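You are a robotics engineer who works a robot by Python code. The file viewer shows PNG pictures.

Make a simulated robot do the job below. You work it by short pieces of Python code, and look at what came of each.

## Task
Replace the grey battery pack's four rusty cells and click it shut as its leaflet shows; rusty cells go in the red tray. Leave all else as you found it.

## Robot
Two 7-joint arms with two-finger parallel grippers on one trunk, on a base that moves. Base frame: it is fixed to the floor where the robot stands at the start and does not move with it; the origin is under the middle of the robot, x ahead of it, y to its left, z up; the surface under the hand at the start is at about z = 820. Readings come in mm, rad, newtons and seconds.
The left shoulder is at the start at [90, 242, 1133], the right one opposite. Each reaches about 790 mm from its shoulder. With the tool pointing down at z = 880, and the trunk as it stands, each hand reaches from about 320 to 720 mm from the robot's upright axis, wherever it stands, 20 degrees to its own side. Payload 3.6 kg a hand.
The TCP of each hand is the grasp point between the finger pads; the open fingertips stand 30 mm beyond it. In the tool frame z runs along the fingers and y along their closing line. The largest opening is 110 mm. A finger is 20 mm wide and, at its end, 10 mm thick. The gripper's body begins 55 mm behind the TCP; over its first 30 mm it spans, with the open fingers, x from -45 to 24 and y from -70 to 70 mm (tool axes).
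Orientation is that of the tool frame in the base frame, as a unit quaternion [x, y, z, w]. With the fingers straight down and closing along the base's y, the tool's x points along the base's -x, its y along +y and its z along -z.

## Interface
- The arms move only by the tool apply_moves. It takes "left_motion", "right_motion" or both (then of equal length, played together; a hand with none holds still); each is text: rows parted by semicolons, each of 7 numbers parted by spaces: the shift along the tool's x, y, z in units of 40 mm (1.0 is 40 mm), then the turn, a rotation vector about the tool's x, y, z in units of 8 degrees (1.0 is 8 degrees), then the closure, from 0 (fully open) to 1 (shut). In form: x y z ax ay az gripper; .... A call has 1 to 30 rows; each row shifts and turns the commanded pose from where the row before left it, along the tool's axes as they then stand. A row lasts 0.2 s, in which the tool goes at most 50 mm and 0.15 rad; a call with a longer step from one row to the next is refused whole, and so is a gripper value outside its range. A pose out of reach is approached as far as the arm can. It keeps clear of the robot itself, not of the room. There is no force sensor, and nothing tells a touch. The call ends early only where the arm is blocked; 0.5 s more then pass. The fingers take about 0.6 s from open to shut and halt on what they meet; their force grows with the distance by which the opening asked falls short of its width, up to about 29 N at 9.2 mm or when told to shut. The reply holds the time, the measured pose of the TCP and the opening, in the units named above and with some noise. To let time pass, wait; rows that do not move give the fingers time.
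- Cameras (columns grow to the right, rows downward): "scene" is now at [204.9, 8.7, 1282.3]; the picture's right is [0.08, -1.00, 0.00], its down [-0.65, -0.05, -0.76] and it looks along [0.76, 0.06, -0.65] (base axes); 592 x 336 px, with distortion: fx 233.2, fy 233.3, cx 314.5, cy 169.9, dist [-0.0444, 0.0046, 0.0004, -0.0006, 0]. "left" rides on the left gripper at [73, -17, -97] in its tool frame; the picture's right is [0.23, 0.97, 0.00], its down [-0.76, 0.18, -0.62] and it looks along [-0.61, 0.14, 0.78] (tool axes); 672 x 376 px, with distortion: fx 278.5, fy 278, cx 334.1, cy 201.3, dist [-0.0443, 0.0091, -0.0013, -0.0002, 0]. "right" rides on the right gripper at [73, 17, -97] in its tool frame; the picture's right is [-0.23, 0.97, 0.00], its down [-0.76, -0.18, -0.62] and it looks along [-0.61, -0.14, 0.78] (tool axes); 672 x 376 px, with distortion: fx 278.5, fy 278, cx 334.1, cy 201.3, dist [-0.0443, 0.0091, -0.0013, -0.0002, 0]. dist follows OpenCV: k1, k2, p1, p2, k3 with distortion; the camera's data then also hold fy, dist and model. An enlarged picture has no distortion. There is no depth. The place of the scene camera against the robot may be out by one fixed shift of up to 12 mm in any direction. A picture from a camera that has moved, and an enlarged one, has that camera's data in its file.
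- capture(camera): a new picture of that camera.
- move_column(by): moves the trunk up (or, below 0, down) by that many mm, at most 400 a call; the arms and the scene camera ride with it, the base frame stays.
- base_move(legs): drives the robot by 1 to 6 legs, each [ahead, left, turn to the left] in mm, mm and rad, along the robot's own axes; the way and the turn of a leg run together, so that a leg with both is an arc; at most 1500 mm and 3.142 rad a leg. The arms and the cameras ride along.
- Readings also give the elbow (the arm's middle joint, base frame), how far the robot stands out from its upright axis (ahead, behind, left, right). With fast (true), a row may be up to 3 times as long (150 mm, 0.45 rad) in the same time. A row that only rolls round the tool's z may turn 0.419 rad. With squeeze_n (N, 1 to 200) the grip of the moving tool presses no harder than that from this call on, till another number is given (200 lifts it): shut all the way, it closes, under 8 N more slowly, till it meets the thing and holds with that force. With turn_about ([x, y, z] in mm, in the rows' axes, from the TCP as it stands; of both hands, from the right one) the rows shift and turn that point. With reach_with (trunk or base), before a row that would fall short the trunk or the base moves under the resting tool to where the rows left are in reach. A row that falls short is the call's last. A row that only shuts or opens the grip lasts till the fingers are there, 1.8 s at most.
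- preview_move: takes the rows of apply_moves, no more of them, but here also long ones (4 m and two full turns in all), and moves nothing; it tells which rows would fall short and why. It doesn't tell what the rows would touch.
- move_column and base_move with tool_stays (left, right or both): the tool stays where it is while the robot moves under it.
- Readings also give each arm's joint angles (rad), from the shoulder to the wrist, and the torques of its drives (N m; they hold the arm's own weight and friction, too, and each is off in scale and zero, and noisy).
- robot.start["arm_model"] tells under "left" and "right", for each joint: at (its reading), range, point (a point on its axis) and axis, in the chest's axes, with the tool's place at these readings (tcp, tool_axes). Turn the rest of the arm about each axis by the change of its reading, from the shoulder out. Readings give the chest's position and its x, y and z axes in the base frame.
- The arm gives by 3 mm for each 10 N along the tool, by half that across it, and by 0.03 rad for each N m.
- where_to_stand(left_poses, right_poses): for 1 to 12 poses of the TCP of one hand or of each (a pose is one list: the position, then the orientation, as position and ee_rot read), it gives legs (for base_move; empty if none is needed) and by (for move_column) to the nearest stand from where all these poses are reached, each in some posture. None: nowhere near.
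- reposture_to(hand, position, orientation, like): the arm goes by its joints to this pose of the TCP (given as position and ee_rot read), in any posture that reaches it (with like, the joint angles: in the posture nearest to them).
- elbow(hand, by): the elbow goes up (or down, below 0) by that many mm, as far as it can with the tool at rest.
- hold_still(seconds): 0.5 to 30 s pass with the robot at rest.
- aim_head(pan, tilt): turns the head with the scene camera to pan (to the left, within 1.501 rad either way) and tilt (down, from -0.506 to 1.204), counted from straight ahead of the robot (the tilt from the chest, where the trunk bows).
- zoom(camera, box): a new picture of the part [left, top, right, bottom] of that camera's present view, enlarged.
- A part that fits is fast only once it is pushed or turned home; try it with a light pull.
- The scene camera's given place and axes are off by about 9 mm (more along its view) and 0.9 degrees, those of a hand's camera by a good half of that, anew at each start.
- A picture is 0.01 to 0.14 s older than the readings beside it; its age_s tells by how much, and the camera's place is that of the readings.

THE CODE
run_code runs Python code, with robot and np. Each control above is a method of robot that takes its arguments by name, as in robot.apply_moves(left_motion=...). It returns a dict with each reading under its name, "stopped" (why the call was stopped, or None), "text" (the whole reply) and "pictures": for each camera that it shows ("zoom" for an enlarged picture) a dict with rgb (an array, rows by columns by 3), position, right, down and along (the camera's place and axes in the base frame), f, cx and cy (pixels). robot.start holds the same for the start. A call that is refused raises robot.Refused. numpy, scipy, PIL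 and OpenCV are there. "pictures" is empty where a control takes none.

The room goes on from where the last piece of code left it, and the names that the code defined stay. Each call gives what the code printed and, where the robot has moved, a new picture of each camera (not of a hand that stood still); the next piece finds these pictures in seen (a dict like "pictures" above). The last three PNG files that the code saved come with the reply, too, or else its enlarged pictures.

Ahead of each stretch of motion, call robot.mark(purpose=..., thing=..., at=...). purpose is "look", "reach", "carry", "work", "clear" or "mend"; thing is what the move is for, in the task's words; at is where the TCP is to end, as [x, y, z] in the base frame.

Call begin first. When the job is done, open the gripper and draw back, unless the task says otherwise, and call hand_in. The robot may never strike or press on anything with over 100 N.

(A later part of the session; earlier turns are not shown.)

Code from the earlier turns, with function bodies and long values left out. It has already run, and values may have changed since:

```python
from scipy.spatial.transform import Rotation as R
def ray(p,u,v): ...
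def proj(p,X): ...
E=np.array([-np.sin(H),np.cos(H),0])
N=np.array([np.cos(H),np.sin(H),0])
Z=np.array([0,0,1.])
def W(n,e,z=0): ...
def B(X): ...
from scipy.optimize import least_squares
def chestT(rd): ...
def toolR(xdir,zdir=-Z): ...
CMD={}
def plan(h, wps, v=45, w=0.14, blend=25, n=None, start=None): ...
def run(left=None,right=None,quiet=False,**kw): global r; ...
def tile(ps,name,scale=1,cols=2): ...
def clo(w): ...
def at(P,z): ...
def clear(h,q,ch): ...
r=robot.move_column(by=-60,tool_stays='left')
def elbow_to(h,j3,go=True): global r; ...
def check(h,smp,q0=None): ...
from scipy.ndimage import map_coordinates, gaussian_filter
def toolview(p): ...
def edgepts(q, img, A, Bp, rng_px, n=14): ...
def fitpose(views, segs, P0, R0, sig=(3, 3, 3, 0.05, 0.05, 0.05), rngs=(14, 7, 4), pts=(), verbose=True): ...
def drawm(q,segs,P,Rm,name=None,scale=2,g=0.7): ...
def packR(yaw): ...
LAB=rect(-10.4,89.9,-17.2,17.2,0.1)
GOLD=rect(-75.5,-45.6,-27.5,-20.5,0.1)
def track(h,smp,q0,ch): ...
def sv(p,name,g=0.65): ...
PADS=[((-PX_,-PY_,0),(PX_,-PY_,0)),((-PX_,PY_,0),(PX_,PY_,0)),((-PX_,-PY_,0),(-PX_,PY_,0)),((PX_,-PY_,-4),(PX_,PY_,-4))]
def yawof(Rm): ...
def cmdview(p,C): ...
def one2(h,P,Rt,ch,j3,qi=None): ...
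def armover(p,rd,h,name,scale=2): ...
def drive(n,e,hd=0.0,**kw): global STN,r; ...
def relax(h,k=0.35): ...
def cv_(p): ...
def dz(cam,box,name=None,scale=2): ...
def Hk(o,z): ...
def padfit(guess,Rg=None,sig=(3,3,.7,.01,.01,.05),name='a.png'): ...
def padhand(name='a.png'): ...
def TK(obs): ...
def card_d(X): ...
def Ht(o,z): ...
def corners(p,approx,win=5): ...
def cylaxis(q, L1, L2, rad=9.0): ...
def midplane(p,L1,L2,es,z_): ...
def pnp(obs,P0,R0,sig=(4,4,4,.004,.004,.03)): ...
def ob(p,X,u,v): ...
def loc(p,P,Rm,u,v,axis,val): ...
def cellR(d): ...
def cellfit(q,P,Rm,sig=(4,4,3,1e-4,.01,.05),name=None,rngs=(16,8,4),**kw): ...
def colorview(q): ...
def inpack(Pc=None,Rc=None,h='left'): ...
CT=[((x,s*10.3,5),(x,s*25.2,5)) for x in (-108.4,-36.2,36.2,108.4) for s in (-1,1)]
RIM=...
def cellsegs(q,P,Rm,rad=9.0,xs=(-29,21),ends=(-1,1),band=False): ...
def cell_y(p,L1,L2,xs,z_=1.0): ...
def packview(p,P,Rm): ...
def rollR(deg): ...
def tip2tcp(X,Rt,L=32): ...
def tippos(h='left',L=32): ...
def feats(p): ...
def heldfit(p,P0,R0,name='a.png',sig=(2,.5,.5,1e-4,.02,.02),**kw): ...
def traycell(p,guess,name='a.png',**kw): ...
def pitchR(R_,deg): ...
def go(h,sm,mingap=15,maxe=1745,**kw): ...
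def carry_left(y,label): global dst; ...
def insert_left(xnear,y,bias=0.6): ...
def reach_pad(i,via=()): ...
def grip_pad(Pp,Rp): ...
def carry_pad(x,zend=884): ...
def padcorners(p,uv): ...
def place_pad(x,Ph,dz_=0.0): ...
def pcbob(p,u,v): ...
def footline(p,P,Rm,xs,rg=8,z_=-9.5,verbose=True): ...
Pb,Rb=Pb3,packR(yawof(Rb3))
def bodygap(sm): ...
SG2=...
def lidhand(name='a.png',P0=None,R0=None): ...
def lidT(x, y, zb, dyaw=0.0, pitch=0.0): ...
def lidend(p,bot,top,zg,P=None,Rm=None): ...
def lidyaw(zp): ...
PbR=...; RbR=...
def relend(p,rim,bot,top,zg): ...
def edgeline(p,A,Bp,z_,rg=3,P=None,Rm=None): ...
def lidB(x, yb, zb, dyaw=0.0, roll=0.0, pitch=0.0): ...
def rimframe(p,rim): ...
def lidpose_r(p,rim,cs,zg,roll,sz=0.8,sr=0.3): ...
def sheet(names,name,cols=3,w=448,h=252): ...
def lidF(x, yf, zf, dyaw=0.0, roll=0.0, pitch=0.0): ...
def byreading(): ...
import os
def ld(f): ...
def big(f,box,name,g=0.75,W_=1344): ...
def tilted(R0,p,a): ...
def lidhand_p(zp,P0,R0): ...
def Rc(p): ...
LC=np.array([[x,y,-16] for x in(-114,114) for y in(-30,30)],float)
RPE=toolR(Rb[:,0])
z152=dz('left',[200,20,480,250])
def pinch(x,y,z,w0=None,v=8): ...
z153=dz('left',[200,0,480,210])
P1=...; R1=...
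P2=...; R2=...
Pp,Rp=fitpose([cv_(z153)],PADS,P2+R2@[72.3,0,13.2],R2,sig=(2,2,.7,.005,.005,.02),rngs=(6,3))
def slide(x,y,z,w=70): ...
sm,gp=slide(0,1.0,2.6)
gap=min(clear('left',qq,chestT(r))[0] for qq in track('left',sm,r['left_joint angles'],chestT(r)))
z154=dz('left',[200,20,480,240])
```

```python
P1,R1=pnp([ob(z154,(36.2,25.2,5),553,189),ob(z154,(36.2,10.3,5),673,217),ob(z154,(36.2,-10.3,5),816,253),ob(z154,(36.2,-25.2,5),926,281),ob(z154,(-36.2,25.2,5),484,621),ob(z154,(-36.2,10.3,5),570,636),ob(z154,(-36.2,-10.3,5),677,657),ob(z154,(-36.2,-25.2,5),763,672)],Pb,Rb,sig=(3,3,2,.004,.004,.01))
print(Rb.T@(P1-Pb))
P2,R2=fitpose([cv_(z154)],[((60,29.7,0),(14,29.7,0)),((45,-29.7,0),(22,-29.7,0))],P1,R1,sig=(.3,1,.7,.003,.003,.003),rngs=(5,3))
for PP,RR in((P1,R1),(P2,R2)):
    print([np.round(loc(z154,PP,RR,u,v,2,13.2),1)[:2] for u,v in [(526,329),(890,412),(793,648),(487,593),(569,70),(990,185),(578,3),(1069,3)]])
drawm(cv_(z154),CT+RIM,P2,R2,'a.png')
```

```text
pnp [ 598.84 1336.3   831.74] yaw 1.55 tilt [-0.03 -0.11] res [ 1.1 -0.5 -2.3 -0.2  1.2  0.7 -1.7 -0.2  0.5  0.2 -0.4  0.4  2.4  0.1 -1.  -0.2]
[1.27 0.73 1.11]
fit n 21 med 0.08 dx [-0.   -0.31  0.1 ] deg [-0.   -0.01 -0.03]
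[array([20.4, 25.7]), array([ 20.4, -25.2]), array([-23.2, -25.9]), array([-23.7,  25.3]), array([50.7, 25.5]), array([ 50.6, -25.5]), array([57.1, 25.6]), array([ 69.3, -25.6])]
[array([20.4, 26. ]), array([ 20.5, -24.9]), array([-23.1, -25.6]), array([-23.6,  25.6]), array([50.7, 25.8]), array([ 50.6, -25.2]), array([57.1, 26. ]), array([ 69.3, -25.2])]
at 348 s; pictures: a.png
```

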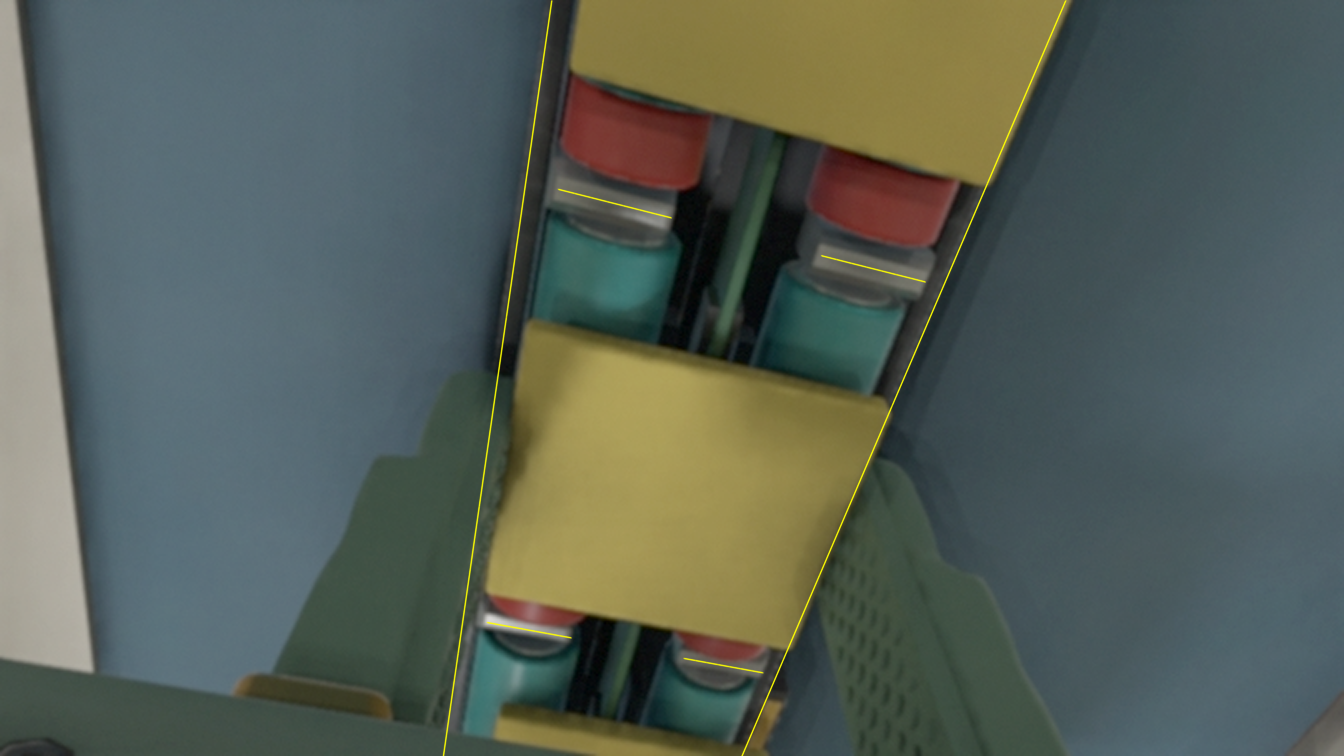

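```python
P_,R_=CMD['left']; gp=Pb+Rb@np.array([-72.3,0.8,2.8+32]); d=gp-P_
robot.mark(purpose='mend',thing='yellow pad 3, to be centred on its cells',at=list(map(float,gp)))
run(left=[(P_,R_,clo(72)),(P_+.15*d+6*Z,RPE,clo(74))],quiet=True)
elbow_to('left',-2.35)
sm=plan('left',[(P_+.8*d+6*Z,RPE),(gp,RPE)],v=22,blend=8)
go('left',sm+[(gp,RPE,clo(74)),(gp,RPE,1.0)],squeeze_n=6)
z155=dz('left',[200,20,480,240]); sv(z155,'a.png')
```

```text
left elbow by 84 [ 2.21  0.32 -2.35  1.54  2.38 -1.17 -0.35] (np.float64(43.32764523068373), array([ 425.95, 1504.53, 1202.74]))
t 351.2 stopped None base [  39.45 1182.77] 0.0 chest [ 120.1  1185.95 1104.3 ]
  left [ 599.23 1321.99  871.1 ] err [ 0.97 -2.21 -0.16] 0.012 w 74.0 el [ 426.48 1508.6  1204.2 ] q [ 2.22  0.33 -2.34  1.54  2.38 -1.19 -0.34] tq [15.15  0.74  6.64 -2.27 -0.05 -0.12 -0.1 ]
clear 41
rows 6 gap 35 elbow e 1504
t 354.6 stopped None base [  39.45 1182.77] 0.0 chest [ 120.04 1186.98 1107.2 ]
  left [ 597.8  1263.03  866.9 ] err [1.03 0.26 1.47] 0.01 w 50.6 el [ 439.95 1479.97 1169.5 ] q [ 2.08  0.24 -2.14  1.45  2.3  -1.33 -0.17] tq [15.64  0.46  7.07 -1.64 -0.08 -0.06 -0.14]
clear 30
at 355 s; pictures: scene, left, a.png
```

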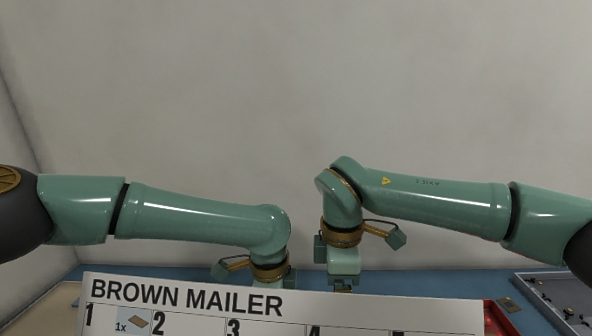

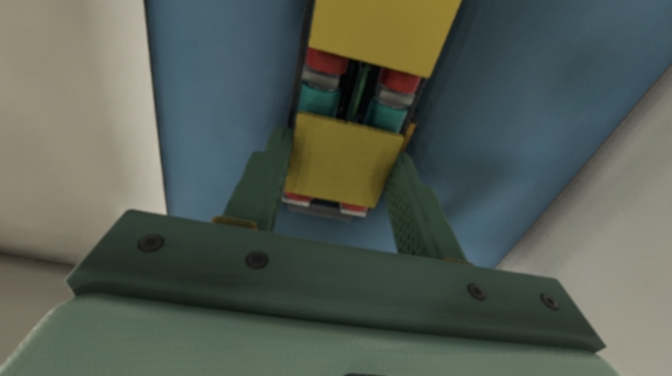

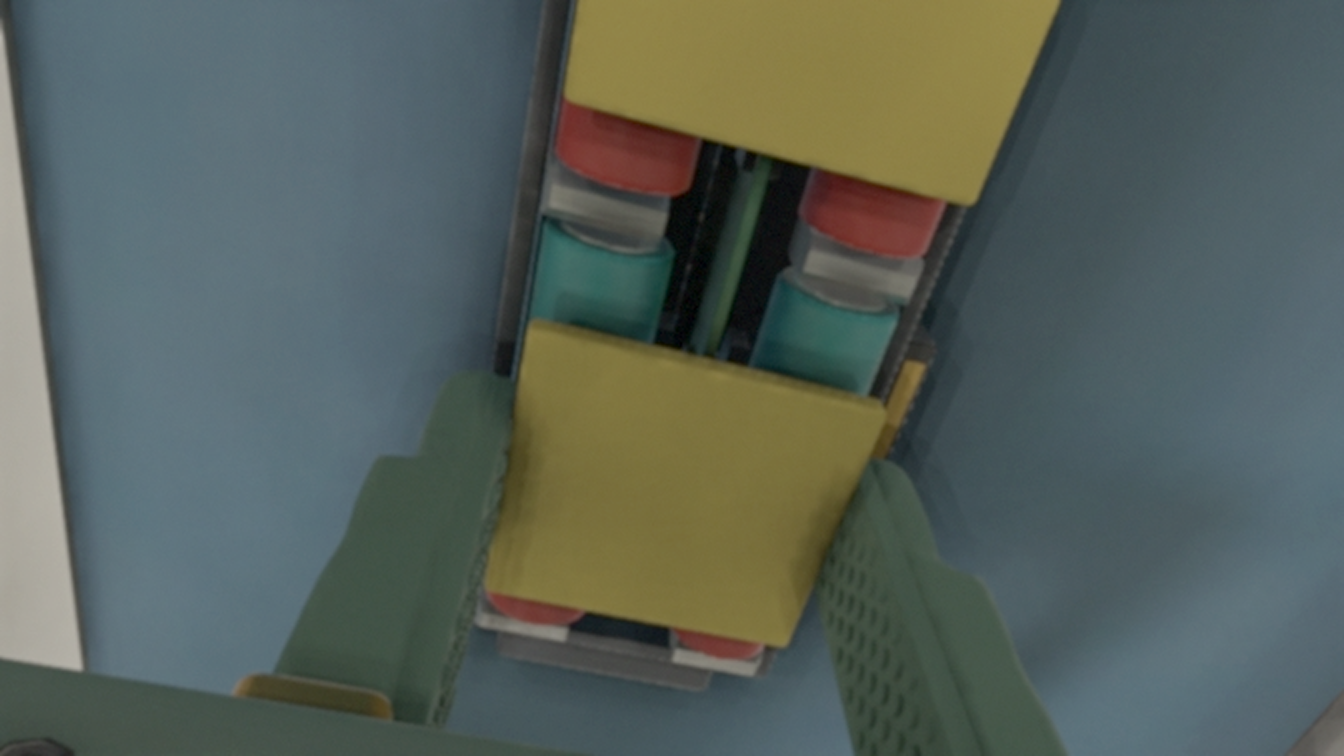

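```python
P1,R1=pnp([ob(z155,(-36.2,25.2,5),549,198),ob(z155,(-36.2,10.3,5),665,224),ob(z155,(-36.2,-10.3,5),806,259),ob(z155,(-36.2,-25.2,5),913,286),ob(z155,(-108.4,25.2,5),478,620),ob(z155,(-108.4,10.3,5),567,634),ob(z155,(-108.4,-10.3,5),672,655),ob(z155,(-108.4,-25.2,5),757,669)],Pb,Rb,sig=(3,3,2,.004,.004,.01))
print(Rb.T@(P1-Pb))
P2,R2=fitpose([cv_(z155)],[((-12,29.7,0),(-58,29.7,0)),((-27,-29.7,0),(-42,-29.7,0))],P1,R1,sig=(.3,1,.7,.003,.003,.003),rngs=(5,3))
for PP,RR in((P1,R1),(P2,R2)):
    print([np.round(loc(z155,PP,RR,u,v,2,13.2),1)[:2] for u,v in [(528,329),(886,411),(788,646),(485,591),(563,97),(975,206),(577,3),(1060,3)]])
z156=dz('right',[296,150,408,270]); sv(z156,'a.png')
```

```text
pnp [ 598.38 1334.83  830.07] yaw 1.5 tilt [ 0.03 -0.12] res [ 0.5 -1.  -2.  -0.2  1.2  0.6 -1.1 -0.1  2.4  0.  -0.6  0.5  2.5  0.1 -1.   0.1]
[-0.21  1.14 -0.56]
fit n 27 med 0.13 dx [ 0.   -0.37  0.37] deg [-0.01  0.01 -0.04]
[array([-51.1,  25. ]), array([-51.2, -25.9]), array([-95.4, -26.2]), array([-95.7,  25.2]), array([-23.2,  25.2]), array([-23.2, -26.2]), array([-13.9,  25.2]), array([ -1.8, -26. ])]
[array([-51. ,  25.3]), array([-51. , -25.5]), array([-95.1, -25.8]), array([-95.4,  25.5]), array([-23.1,  25.5]), array([-23.1, -25.7]), array([-13.9,  25.6]), array([ -1.8, -25.5])]
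at 355 s; pictures: a.png
```

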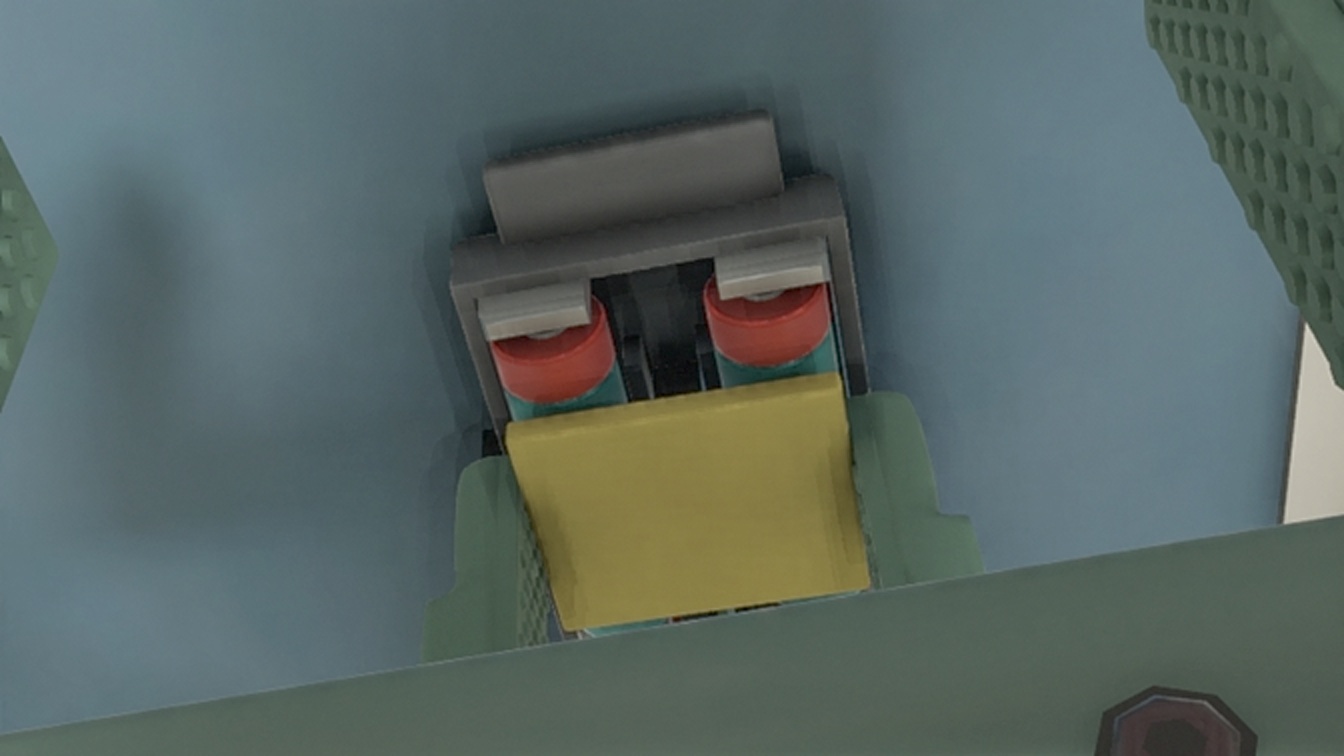

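```python
P3=rimframe(z156,[(453,288),(844,213)])
c3=[loc(z156,P3,RbR,u,v,2,13.2) for u,v in [(507,443),(843,394),(869,588),(567,629)]]; print(np.round(c3,1),np.round(np.mean(c3,0),1), RbR.T@(P3-PbR))
P_,R_=CMD['left']; Rg=toolR(-N); gl=W(546,1501,854)
sm=[(P_,R_,clo(68))]+[(a,b,clo(70)) for a,b,_ in plan('left',[(at(P_,888),),(at(Pb,897)+110*E,RPE),(W(592,1492,896),toolR(np.cos(1.2)*E-np.sin(1.2)*N)),(at(gl,880)+8*N,Rg),(at(gl,868),Rg)],v=34,w=.14,blend=14)]
bodygap(sm); check('left',sm)
```

```text
[[-92.4 -25.9  13.2]
 [-91.3  25.2  13.2]
 [-48.6  24.8  13.2]
 [-49.5 -25.6  13.2]] [-70.4  -0.3  13.2] [-0.37  0.26 -0.  ]
hand gap to card 33 row 19
left rows 20 min card gap 29 at row 0 max elbow e 1667 end elbow [ 333.52 1667.16 1160.59] end q [ 2.2   0.94 -2.25  1.82  2.12 -1.4   1.17] min lim 0.3
at 355 s; pictures: none, as the robot has not moved
```

```python
robot.mark(purpose='reach',thing='lid of the battery pack',at=list(map(float,gl)))
go('left',sm)
z157=dz('left',[130,0,600,264])
PL,RL=fitpose([cv_(z157)],SG2,W(546,1501,835.6),packR(np.radians(-90)),sig=(3,3,2,.005,.005,.015),rngs=(12,6,3)); print(B(PL),np.degrees(yawof(RL)))
drawm(cv_(z157),SG2+GOLD,PL,RL,'a.png')
z158=dz('right',[296,150,408,270]); sv(z158,'b.png')
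```

```text
rows 20 gap 29 elbow e 1667
t 359.2 stopped None base [  39.45 1182.77] 0.0 chest [ 119.42 1186.17 1109.6 ]
  left [ 546.05 1499.72  868.7 ] err [ 0.05 -1.28  0.7 ] 0.01 w 69.6 el [ 331.08 1672.1  1152.8 ] q [ 2.11  0.98 -2.14  1.82  2.1  -1.47  1.22] tq [12.47 -2.02  7.81 -0.38  0.13 -0.05 -0.16]
clear 56
fit n 84 med 0.18 dx [ 0.42  0.13 -0.83] deg [ 0.12 -0.16 -0.36]
[ 545.58 1500.87  834.77] -89.64244800693068
at 359 s; pictures: scene, left, a.png, b.png
```

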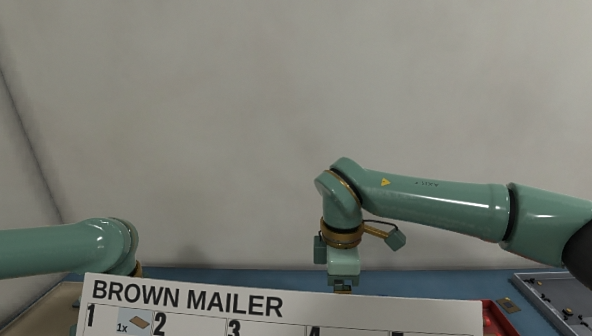

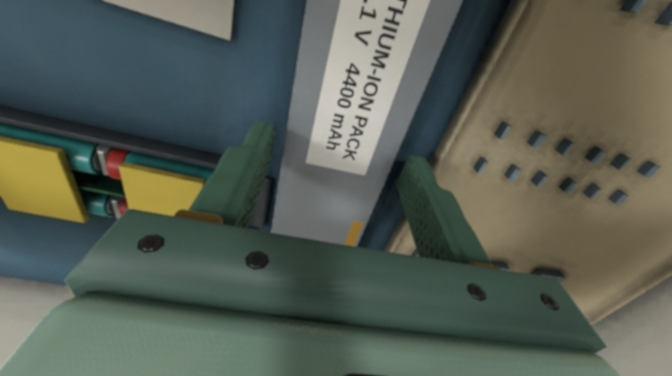

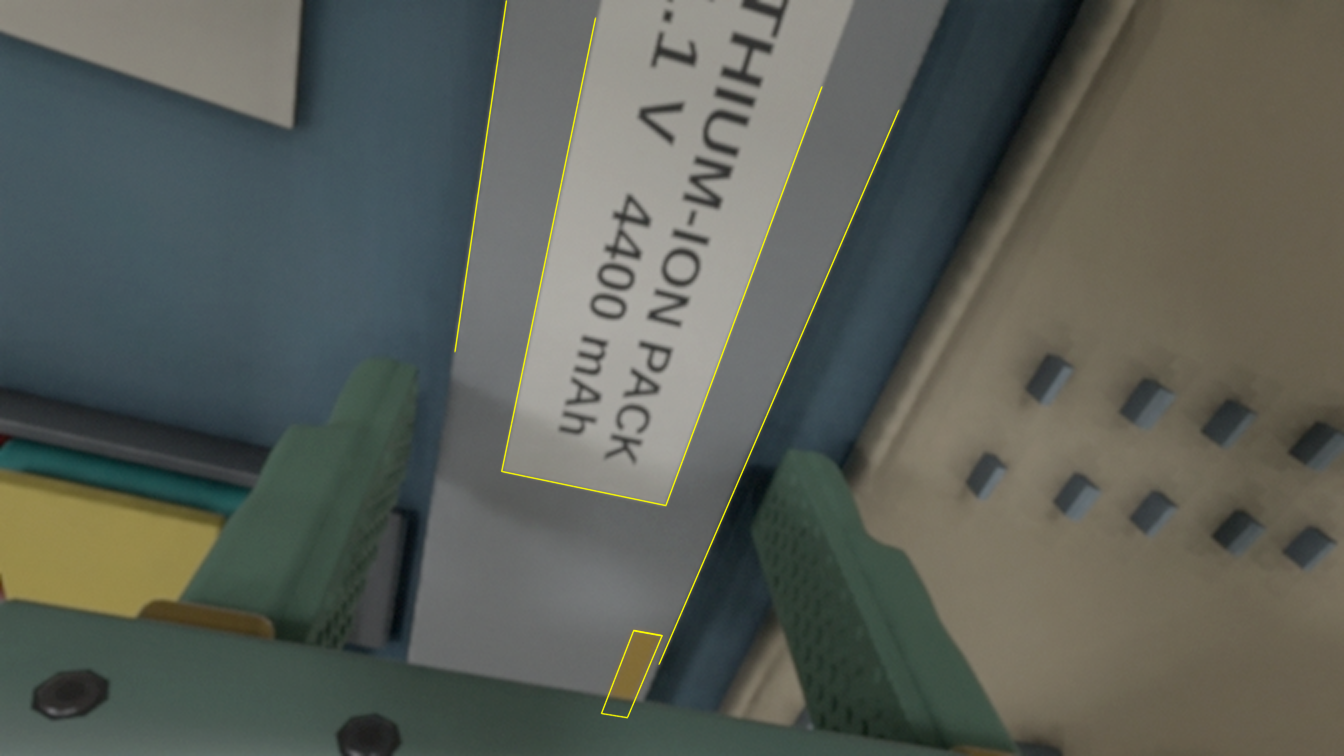

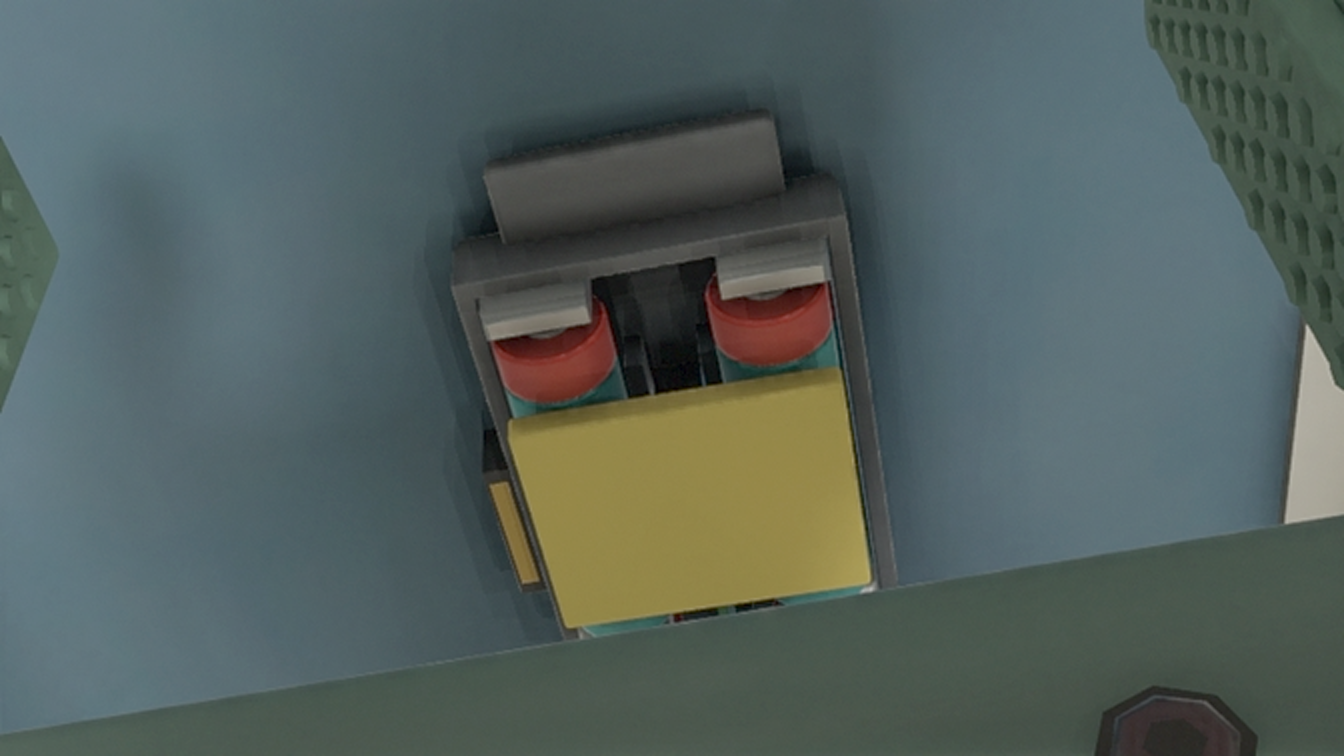

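```python
Rg=toolR(at(RL[:,0],0)); gp=PL+19.2*Z
go('left',plan('left',[(gp,Rg,clo(69))],v=7)+[(gp,Rg,clo(69)),(gp,Rg,1.0)],squeeze_n=200)
Pl,Rl,_=lidhand('b.png')
assert 58.5<r['left_gripper_width']<60.2
Pb0=Pb.copy(); Pb=Pb+Rb@np.array([0,1.0,0])      # the pinches found the pack 1 mm nearer
robot.mark(purpose='carry',thing='lid onto the battery pack',at=list(map(float,lidT(0,0,0)[0])))
hv,Rt=lidT(0,0.3,27,dyaw=0.0)
sm=plan('left',[(at(gp,878),),(W(590,1499,898),toolR(np.cos(1.4)*E-np.sin(1.4)*N)),(W(602,1410,908),toolR(np.cos(.2)*E-np.sin(.2)*N)),(hv+12*Z+6*E,Rt),(hv,Rt)],v=26,w=0.125,blend=16)
cs=np.array([[B(P+Rm@(Pl+Rl@c)) for c in LC] for P,Rm,_ in sm]); print('lid n max',cs[...,0].max().round(),[(int(c[:,1].min()),int(c[:,2].min())) for c in cs])
bodygap(sm); check('left',sm)
```

```text
rows 5 gap 59 elbow e 1671
t 361.0 stopped None base [  39.45 1182.77] 0.0 chest [ 119.24 1186.25 1109.7 ]
  left [ 543.72 1500.4   855.  ] err [-1.86 -0.47  1.03] 0.006 w 59.4 el [ 331.17 1672.05 1142.3 ] q [ 2.08  0.97 -2.14  1.81  2.06 -1.44  1.19] tq [11.48 -2.05  7.06 -0.33  0.4  -0.14 -0.1 ]
clear 61
fit n 98 med 0.17 dx [-0.36 -0.01  0.06] deg [ 0.15 -0.15  0.26]
lid in hand [-0.36  0.01 19.24] [ 0.15 -0.15  0.26]
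lid n max 709.0 [(1470, 830), (1464, 847), (1454, 857), (1438, 861), (1416, 863), (1395, 865), (1376, 866), (1358, 867), (1342, 868), (1327, 869), (1314, 870), (1301, 871), (1287, 871), (1273, 871), (1250, 870), (1225, 866), (1220, 857)]
hand gap to card 33 row 0
left rows 17 min card gap 25 at row 16 max elbow e 1672 end elbow [ 421.48 1560.45 1128.94] end q [ 1.92  0.53 -1.82  1.56  2.18 -1.66 -0.1 ] min lim 0.43
at 361 s; pictures: scene, left, b.png
```

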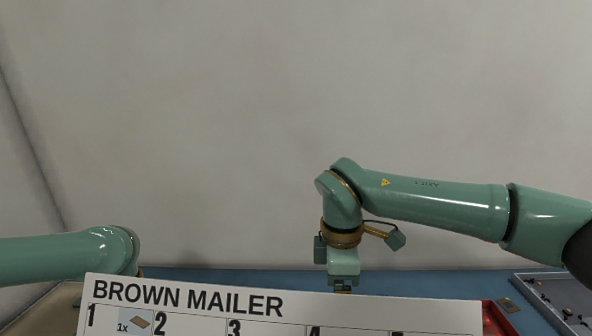

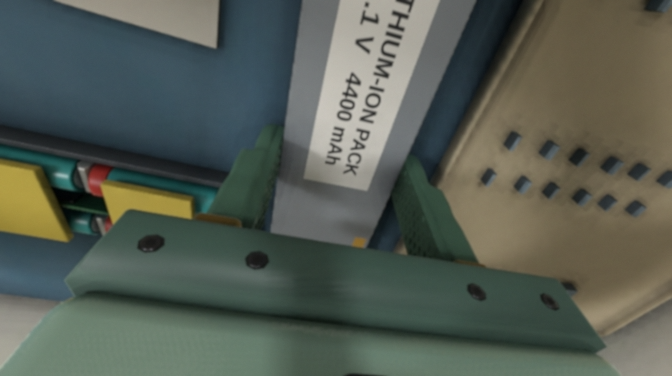

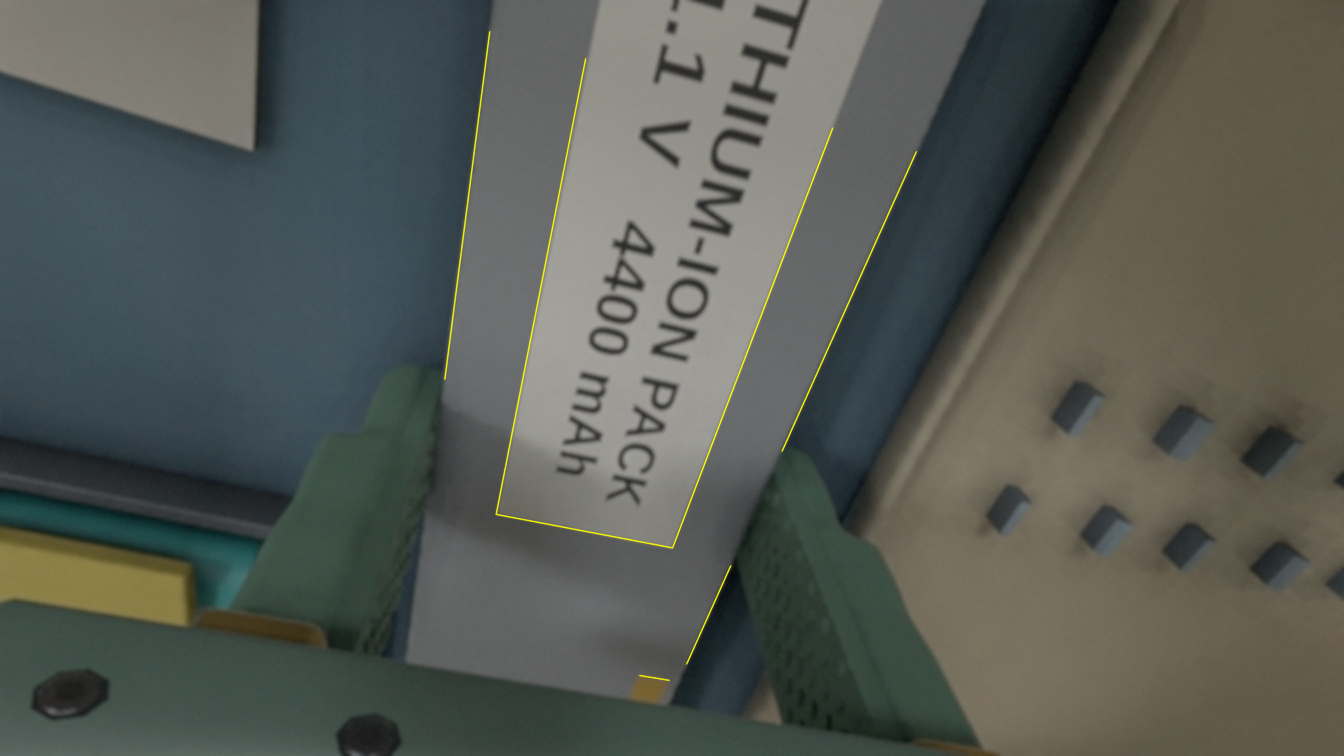

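```python
go('left',sm)
z159=dz('right',[296,150,408,234]); sv(z159,'a.png')
Pl,Rl,z160=lidhand('b.png',Pl,Rl); Pl2_,Rl2_=Pl,Rl; byreading()
f160=robot.capture(camera='left')['pictures']['left']
import json
fl=[f for f in sorted(os.listdir('pics'),key=lambda s:int(s.split('_')[0])) if f.endswith('left.png')][-12:]; print(fl)
print(open('pics/'+fl[-1].replace('png','json')).read())
```

```text
rows 17 gap 25 elbow e 1672
t 365.0 stopped None base [  39.45 1182.77] 0.0 chest [ 119.7  1185.37 1108.  ]
  left [ 596.05 1336.53  894.7 ] err [-2.13  1.07  1.83] 0.007 w 59.4 el [ 419.56 1562.94 1132.  ] q [ 1.92  0.54 -1.8   1.57  2.18 -1.68 -0.07] tq [15.87  0.44  8.34  0.    0.1  -0.03 -0.1 ]
clear 24
fit n 98 med 0.17 dx [0.21 0.09 0.35] deg [-0.08 -0.21  0.03]
lid in hand [-0.15 -0.08 18.89] [ 0.07 -0.36  0.29]
by reading: lid rot [-0.24 -0.18  0.39] bottom centre [ 1.26  2.44 29.18]
['544_left.png', '548_left.png', '552_left.png', '556_left.png', '558_left.png', '568_left.png', '571_left.png', '574_left.png', '579_left.png', '584_left.png', '587_left.png', '591_left.png']
{"position": [1522.9, 90.4, 991.2], "right": [0.6083, -0.7936, 0.0017], "down": [-0.6198, -0.4737, 0.6256], "along": [-0.4957, -0.3816, -0.7801], "f": 278.5, "cx": 334.1, "cy": 201.3, "fy": 278.0, "dist": [-0.0443, 0.0091, -0.0013, -0.0002, 0], "model": "radial", "age_s": 0.046}
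at 365 s; pictures: scene, left, a.png, b.png
```

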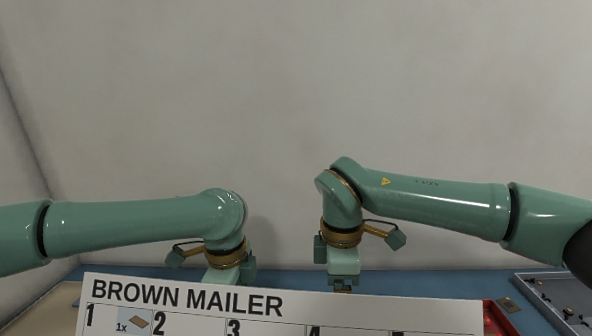

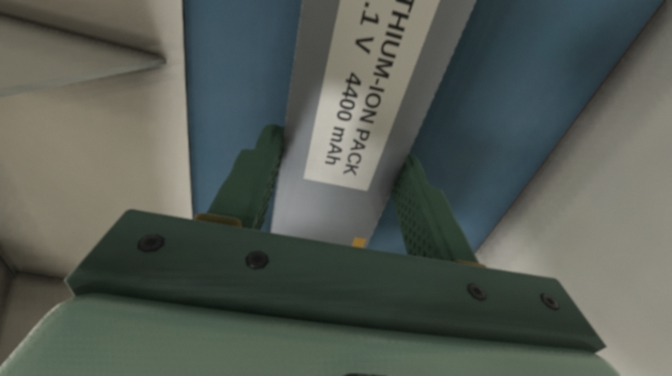

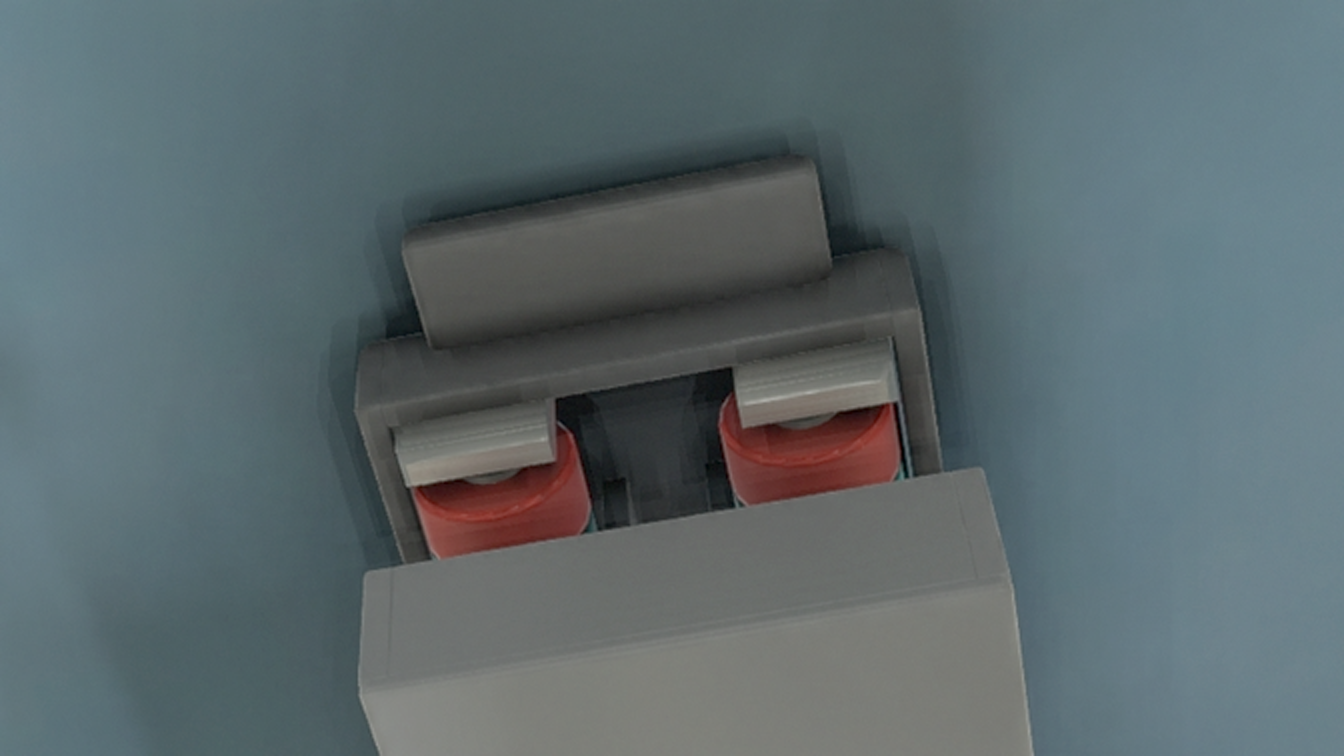

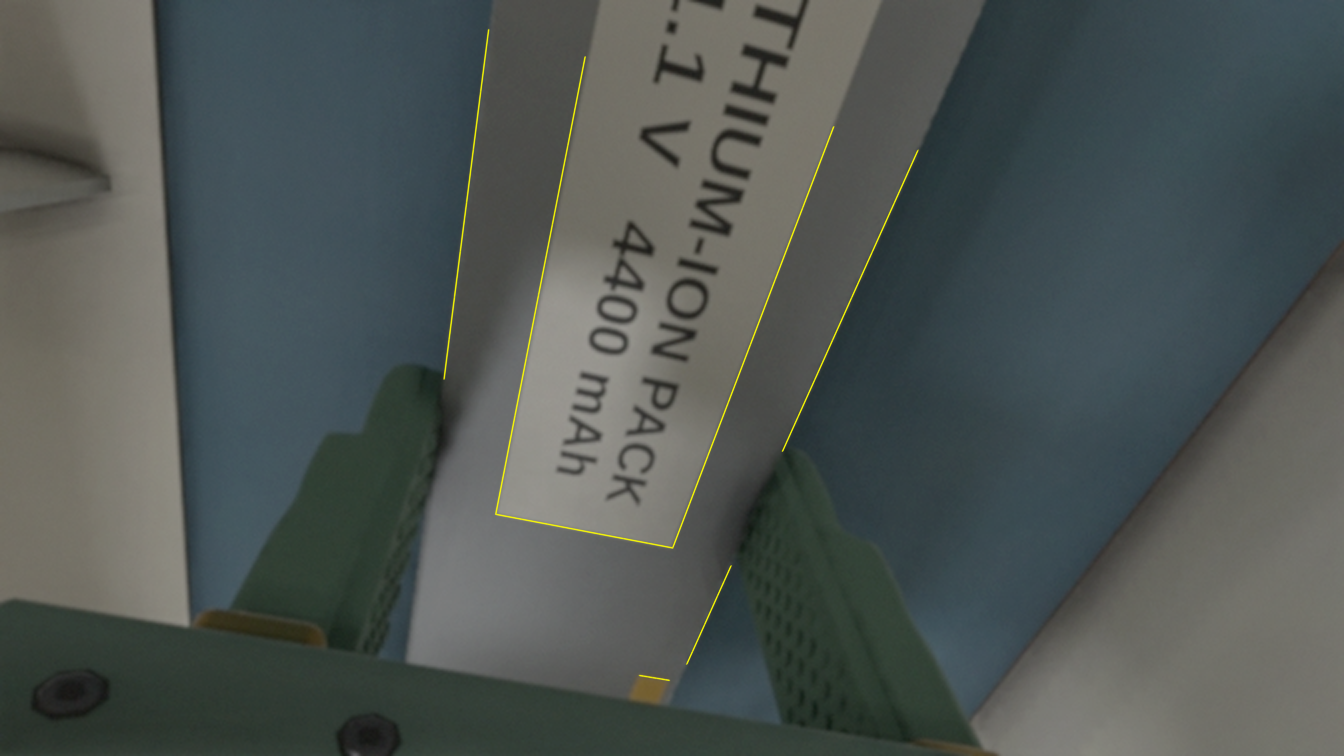

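```python
def fullpic(f,cmd):
    p=json.load(open('pics/'+f.replace('png','json'))); p['rgb']=ld(f); p['cam']='left'; p['tool']=cmd; p['cmd']=cmd; return p
REF={'568':fullpic('568_left.png',z152['cmd']),'571':fullpic('571_left.png',z153['cmd']),'574':fullpic('574_left.png',z154['cmd']),'579':fullpic('579_left.png',z155['cmd'])}
def linepts(q,P,Rm,k,z_,xs,rg,n=24):
    img=gaussian_filter(np.asarray(q['rgb']).astype(float),(.7,.7,0)); out=[]
    for t,a,m in edgepts(q,img,P+Rm@np.array([xs[0],np.polyval(k,xs[0]),z_]),P+Rm@np.array([xs[1],np.polyval(k,xs[1]),z_]),rg,n=n):
        o,w_=ray(q,*a); o=Rm.T@(o-P); w_=Rm.T@w_; out.append(o+w_*(z_-o[2])/w_[2])
    out=np.array(out); k=np.polyfit(out[:,0],out[:,1],1)
    for _ in range(3):
        e=out[:,1]-np.polyval(k,out[:,0]); g=np.abs(e)<max(.15,2*np.median(np.abs(e))*1.48); k=np.polyfit(out[g,0],out[g,1],1)
    return k,float(np.std(e[g])),int(g.sum())
pad=lambda x,a,b,s:((x+a,s*25.4,13.2),(x+b,s*25.4,13.2))
SEG={'568':[((112,29.75,0),(-5,29.75,0)),((112,-29.75,0),(92,-29.75,0)),((113.9,-20,-10.6),(113.9,20,-10.6))][:2],
     '571':[((112,29.75,0),(84,29.75,0)),((112,-29.75,0),(92,-29.75,0)),pad(72.3,-19,19,1),pad(72.3,-19,19,-1)],
     '574':[((75,29.75,0),(12,29.75,0)),((48,-29.75,0),(20,-29.75,0)),pad(72.3,-20,5,1),pad(72.3,-20,16,-1),pad(-1.5,-19,19,1),pad(-1.5,-19,19,-1)],
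     '579':[((3,29.75,0),(-60,29.75,0)),((-26,-29.75,0),(-42,-29.75,0)),pad(-1.5,-20,5,1),pad(-1.5,-20,16,-1),pad(-72.3,-19,19,1),pad(-72.3,-19,19,-1)]}
ims=[]
for k_,p in REF.items():
    q=cv_(p); x0=(Rb.T@(p['cmd'][0]-Pb))[0]
    P_,R_=fitpose([q],SEG[k_],Pb,Rb,sig=(.01,1.5,1.5,.004,.004,.008),rngs=(4,2.5),verbose=True)
    k1=linepts(q,P_,R_,[-0.043,96.9],-9.5,(x0-50,min(x0+70,100)),5); k2=linepts(q,P_,R_,[-0.027,-147],-10.6,(x0-45,x0+100),9)
    print(k_,'foot slope %.2f y0 %.2f rms %.2f n %d'%(np.degrees(k1[0][0]),k1[0][1],k1[1],k1[2]),'| back slope %.2f y0 %.2f rms %.2f n %d'%(np.degrees(k2[0][0]),k2[0][1],k2[1],k2[2]))
    ims.append(drawm(q,SEG[k_]+[((x0-50,np.polyval(k1[0],x0-50),-9.5),(x0+70,np.polyval(k1[0],x0+70),-9.5)),((x0-45,np.polyval(k2[0],x0-45),-10.6),(x0+100,np.polyval(k2[0],x0+100),-10.6))],P_,R_,scale=1))
tile(ims,'a.png',cols=2)
```

```text
fit n 28 med 0.22 dx [0.   0.66 2.86] deg [-0.   -0.01 -0.08]
568 foot slope -2.35 y0 97.23 rms 0.04 n 24 | back slope 1.59 y0 -150.05 rms 0.12 n 13
fit n 47 med 0.29 dx [0.   0.66 0.71] deg [-0.08 -0.05 -0.42]
571 foot slope -2.04 y0 97.72 rms 0.04 n 24 | back slope -2.92 y0 -144.63 rms 2.72 n 18
fit n 66 med 0.27 dx [-0.   -0.26  1.14] deg [-1.95 -0.18 -0.17]
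574 foot slope -2.63 y0 98.66 rms 0.07 n 5 | back slope -0.59 y0 -145.29 rms 2.98 n 20
fit n 67 med 0.23 dx [-0.  -0.1  0.1] deg [-0.13 -0.03 -0.05]
579 foot slope -2.40 y0 97.49 rms 0.02 n 19 | back slope 0.89 y0 -149.89 rms 0.77 n 19
at 365 s; pictures: a.png
```

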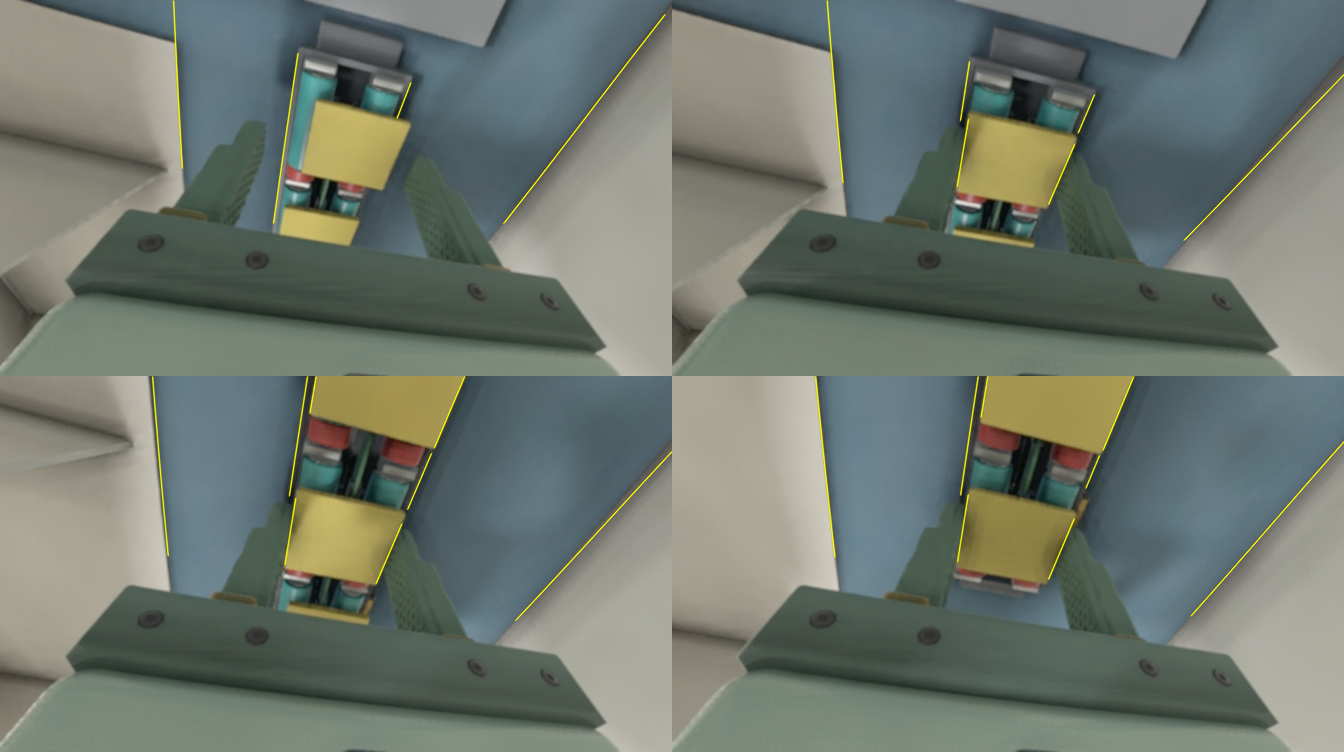

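```python
def colpts(q,chan,A,Bp,rg,n=24):
    im=np.asarray(q['rgb']).astype(float); c={'blue':im[...,2]-im[...,0],'lum':im[...,0],'yel':im[...,0]+im[...,1]-2*im[...,2]}[chan]
    c=gaussian_filter(c,.7)[...,None].repeat(3,2)
    return [(t,a,m) for t,a,m in edgepts(q,c,A,Bp,rg,n=n)]
def obsline(q,P,Rm,k,z_,xs,rg,chan):
    A=np.array([xs[0],np.polyval(k,xs[0]),z_]);Bq=np.array([xs[1],np.polyval(k,xs[1]),z_]); o=colpts(q,chan,P+Rm@A,P+Rm@Bq,rg)
    return np.array([xs[0]+t*(xs[1]-xs[0]) for t,a,m in o]),np.array([a for t,a,m in o]),np.array([m for t,a,m in o])
SGP=np.array([1.5,1.5,.005,.005,.008])
def pose5(x): return Pb+Rb@np.array([0,x[0],x[1]]),Rb@R.from_rotvec(x[2:5]).as_matrix()
def lres(q,P,Rm,k,z_,o):
    xs,uv,ms=o; X=np.c_[xs,np.polyval(k,xs),np.full(len(xs),z_)]
    return ((np.atleast_2d(proj(q,P+X@Rm.T))-uv)*ms).sum(1)
keys=list(REF); Q={k:cv_(REF[k]) for k in keys}; X5={k:np.zeros(5) for k in keys}; KF=np.array([-0.0415,97.4]); KB=np.array([0.027,-146.0])
for rg in (5,3,2):
    D={}
    for k in keys:
        q=Q[k]; P_,R_=pose5(X5[k]); x0=(Rb.T@(REF[k]['cmd'][0]-Pb))[0]; d=[]
        for A,Bq in SEG[k]:
            d.append(([0,A[1]],A[2],obsline(q,P_,R_,[0,A[1]],A[2],(A[0],Bq[0]),rg,'blue' if A[2]==0 else 'yel')))
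        D[k]=(d,obsline(q,P_,R_,KF,-9.5,(x0-50,min(x0+70,100)),rg+2,'lum'),obsline(q,P_,R_,KB,-10.6,(x0-45,x0+100),rg+3,'blue'))
    def res(y):
        o=[y[4:]]
        for i,k in enumerate(keys):
            P_,R_=pose5(y[4+5*i:9+5*i]*SGP); d,of,ob_=D[k]
            o+=[lres(Q[k],P_,R_,kk,z_,oo)/1.2 for kk,z_,oo in d if len(oo[0])]
            o+=[lres(Q[k],P_,R_,[y[0],y[1]],-9.5,of)/.4,lres(Q[k],P_,R_,[y[2],y[3]],-10.6,ob_)/.5]
        return np.concatenate(o)
    s=least_squares(res,np.r_[KF,KB,np.concatenate([X5[k]/SGP for k in keys])],loss='soft_l1',x_scale=np.r_[.01,1,.01,1,np.ones(20)])
    KF,KB=s.x[:2],s.x[2:4]
    for i,k in enumerate(keys): X5[k]=s.x[4+5*i:9+5*i]*SGP
print('foot',np.degrees(KF[0]),KF[1],'back',np.degrees(KB[0]),KB[1],'med',np.median(np.abs(s.fun[20:])))
for k in keys:
    P_,R_=pose5(X5[k]); d,of,ob_=D[k]
    print(k,np.round(X5[k][:2],2),np.round(np.degrees(X5[k][2:]),2),[round(float(np.mean(lres(Q[k],P_,R_,kk,z_,oo))),2) for kk,z_,oo in d],np.std(lres(Q[k],P_,R_,KF,-9.5,of)).round(2),np.std(lres(Q[k],P_,R_,KB,-10.6,ob_)).round(2))
```

```text
foot -2.3443456220850565 97.10258506285133 back 1.7918480524551996 -148.4578386315663 med 0.16762703038231413
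568 [0.82 2.69] [ 0.05 -0.16 -0.19] [-0.42, 0.38] 0.06 0.07
571 [0.57 1.45] [ 0.23 -0.23 -0.21] [-0.21, 0.33, -0.35, 0.36] 0.04 0.09
574 [0.13 2.08] [ 0.07 -0.21 -0.2 ] [-0.07, 0.15, -0.04, 0.1, -0.09, 0.1] 0.04 0.07
579 [0.01 0.43] [ 0.03 -0.12 -0.08] [-0.53, -0.33, -0.04, -0.04, -0.49, -0.17] 0.07 0.11
at 365 s; pictures: none, as the robot has not moved
```

```python
def lidnow(zp=None):
    global Pl,Rl
    p=robot.capture(camera='left')['pictures']['left']; p['cam']='left'; p['tool']=CMD['left']; p['cmd']=CMD['left']; q=cv_(p); x=np.zeros(5)
    for rg in (8,4,2.5):
        P_,R_=pose5(x); of=obsline(q,P_,R_,KF,-9.5,(-45,68),rg,'lum'); ob_=obsline(q,P_,R_,KB,-10.6,(-40,95),rg,'blue')
        def res(y):
            P_,R_=pose5(y*SGP); return np.r_[y,lres(q,P_,R_,KF,-9.5,of)/.4,lres(q,P_,R_,KB,-10.6,ob_)/.5]
        s=least_squares(res,x/SGP,loss='soft_l1'); x=s.x*SGP
    P_,R_=pose5(x)
    S=[((-40,-29.7,0),(-12,-29.7,0)),((14,-29.7,0),(62,-29.7,0)),((14,29.7,0),(62,29.7,0)),LAB[3],((-10.4,-17.2,.1),(62,-17.2,.1)),((-10.4,17.2,.1),(62,17.2,.1)),GOLD[1]]
    zp=dz('left',[130,0,600,264])
    Pl,Rl=fitpose([toolview(zp)],S,Pl,Rl,sig=(3,1,2,.01,.05,.01),rngs=(12,6,3),verbose=False)
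    Pf,Rf=fitpose([toolview(p)],S,Pl,Rl,sig=(1,1,1,.003,.005,.01),rngs=(3,2),verbose=False)
    Pt,Rt=CMD['left']
    for nm,(a,b) in (('zoom',(Pl,Rl)),('full',(Pf,Rf))):
        Rw=R_.T@Rt@b; c=R_.T@(Pt+Rt@(a+b@[0,0,-16])-P_); rv=np.degrees(R.from_matrix(Rw).as_rotvec())
        print(nm,'lid bottom centre y %.2f z %.2f | roll %.2f pitch %.2f | y at right end %.2f, left end %.2f'%(c[1],c[2],rv[0],rv[1],(c+Rw@[-114,0,0])[1],(c+Rw@[114,0,0])[1]),'| in hand',np.round(a,2))
    print('pose fix',np.round(x[:2],2),np.round(np.degrees(x[2:]),2),'rms',np.std(s.fun[5:]).round(2)); return zp
_=lidnow()
lidpose_r(z159,[(356,410),(918,308)],[(363,572),(983,466),(360,692),(1012,583)],28,0)
```

```text
zoom lid bottom centre y 1.79 z 26.84 | roll -0.03 pitch 0.04 | y at right end 1.74, left end 1.84 | in hand [-0.16 -0.08 18.9 ]
full lid bottom centre y 1.88 z 26.71 | roll -0.00 pitch -0.09 | y at right end 1.83, left end 1.93 | in hand [-0.06 -0.16 19.04]
pose fix [-1.47  0.49] [-0.08 -0.25  0.01] rms 0.18
right end: dx -1.06 y 2.40 z 28.21 yaw 0.02 roll -0.10 res [ 1.   0.8  0.   0.6 -1.  -0.7  0.  -0.6]
at 365 s; pictures: 594_zoom.png
```

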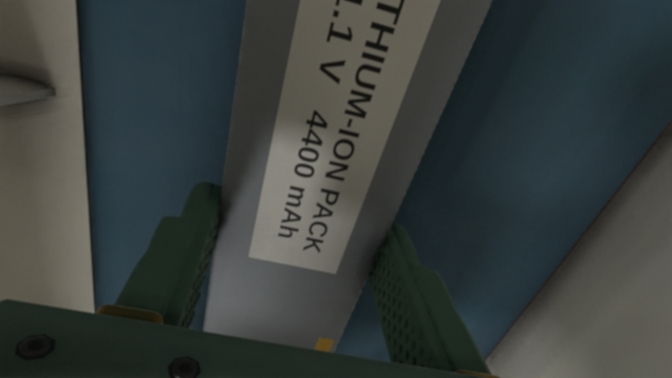

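```python
def lidmove(dx,dy,dzz,dyaw=0.0,n=None,v=5):
    P_,R_=CMD['left']; R2_=R.from_rotvec(np.radians(dyaw)*Z).as_matrix()@R_
    go('left',plan('left',[(P_+Rb@np.array([dx,dy,dzz],float),R2_)],v=v,n=n))
lidmove(0.3,-1.7,-10.5,n=3)
_=lidnow(); byreading()
z161=dz('right',[296,150,408,234]); sv(z161,'a.png')
```

```text
rows 3 gap 23 elbow e 1561
t 365.8 stopped None base [  39.45 1182.77] 0.0 chest [ 119.88 1185.5  1108.  ]
  left [ 601.74 1335.44  882.1 ] err [ 1.85 -0.27 -0.27] 0.006 w 59.4 el [ 421.95 1561.68 1123.5 ] q [ 1.89  0.53 -1.8   1.55  2.15 -1.66 -0.09] tq [15.8   0.83  8.46  0.17 -0.04  0.06 -0.06]
clear 23
zoom lid bottom centre y -1.58 z 16.16 | roll -0.13 pitch 0.01 | y at right end -1.77, left end -1.39 | in hand [-0.18 -0.06 18.94]
full lid bottom centre y -1.50 z 16.01 | roll -0.11 pitch -0.11 | y at right end -1.68, left end -1.33 | in hand [-0.1  -0.13 19.1 ]
pose fix [0.21 0.63] [-0.01 -0.27 -0.04] rms 0.16
by reading: lid rot [-0.13 -0.2   0.39] bottom centre [ 0.34 -3.22 16.58]
at 366 s; pictures: scene, left, a.png
```

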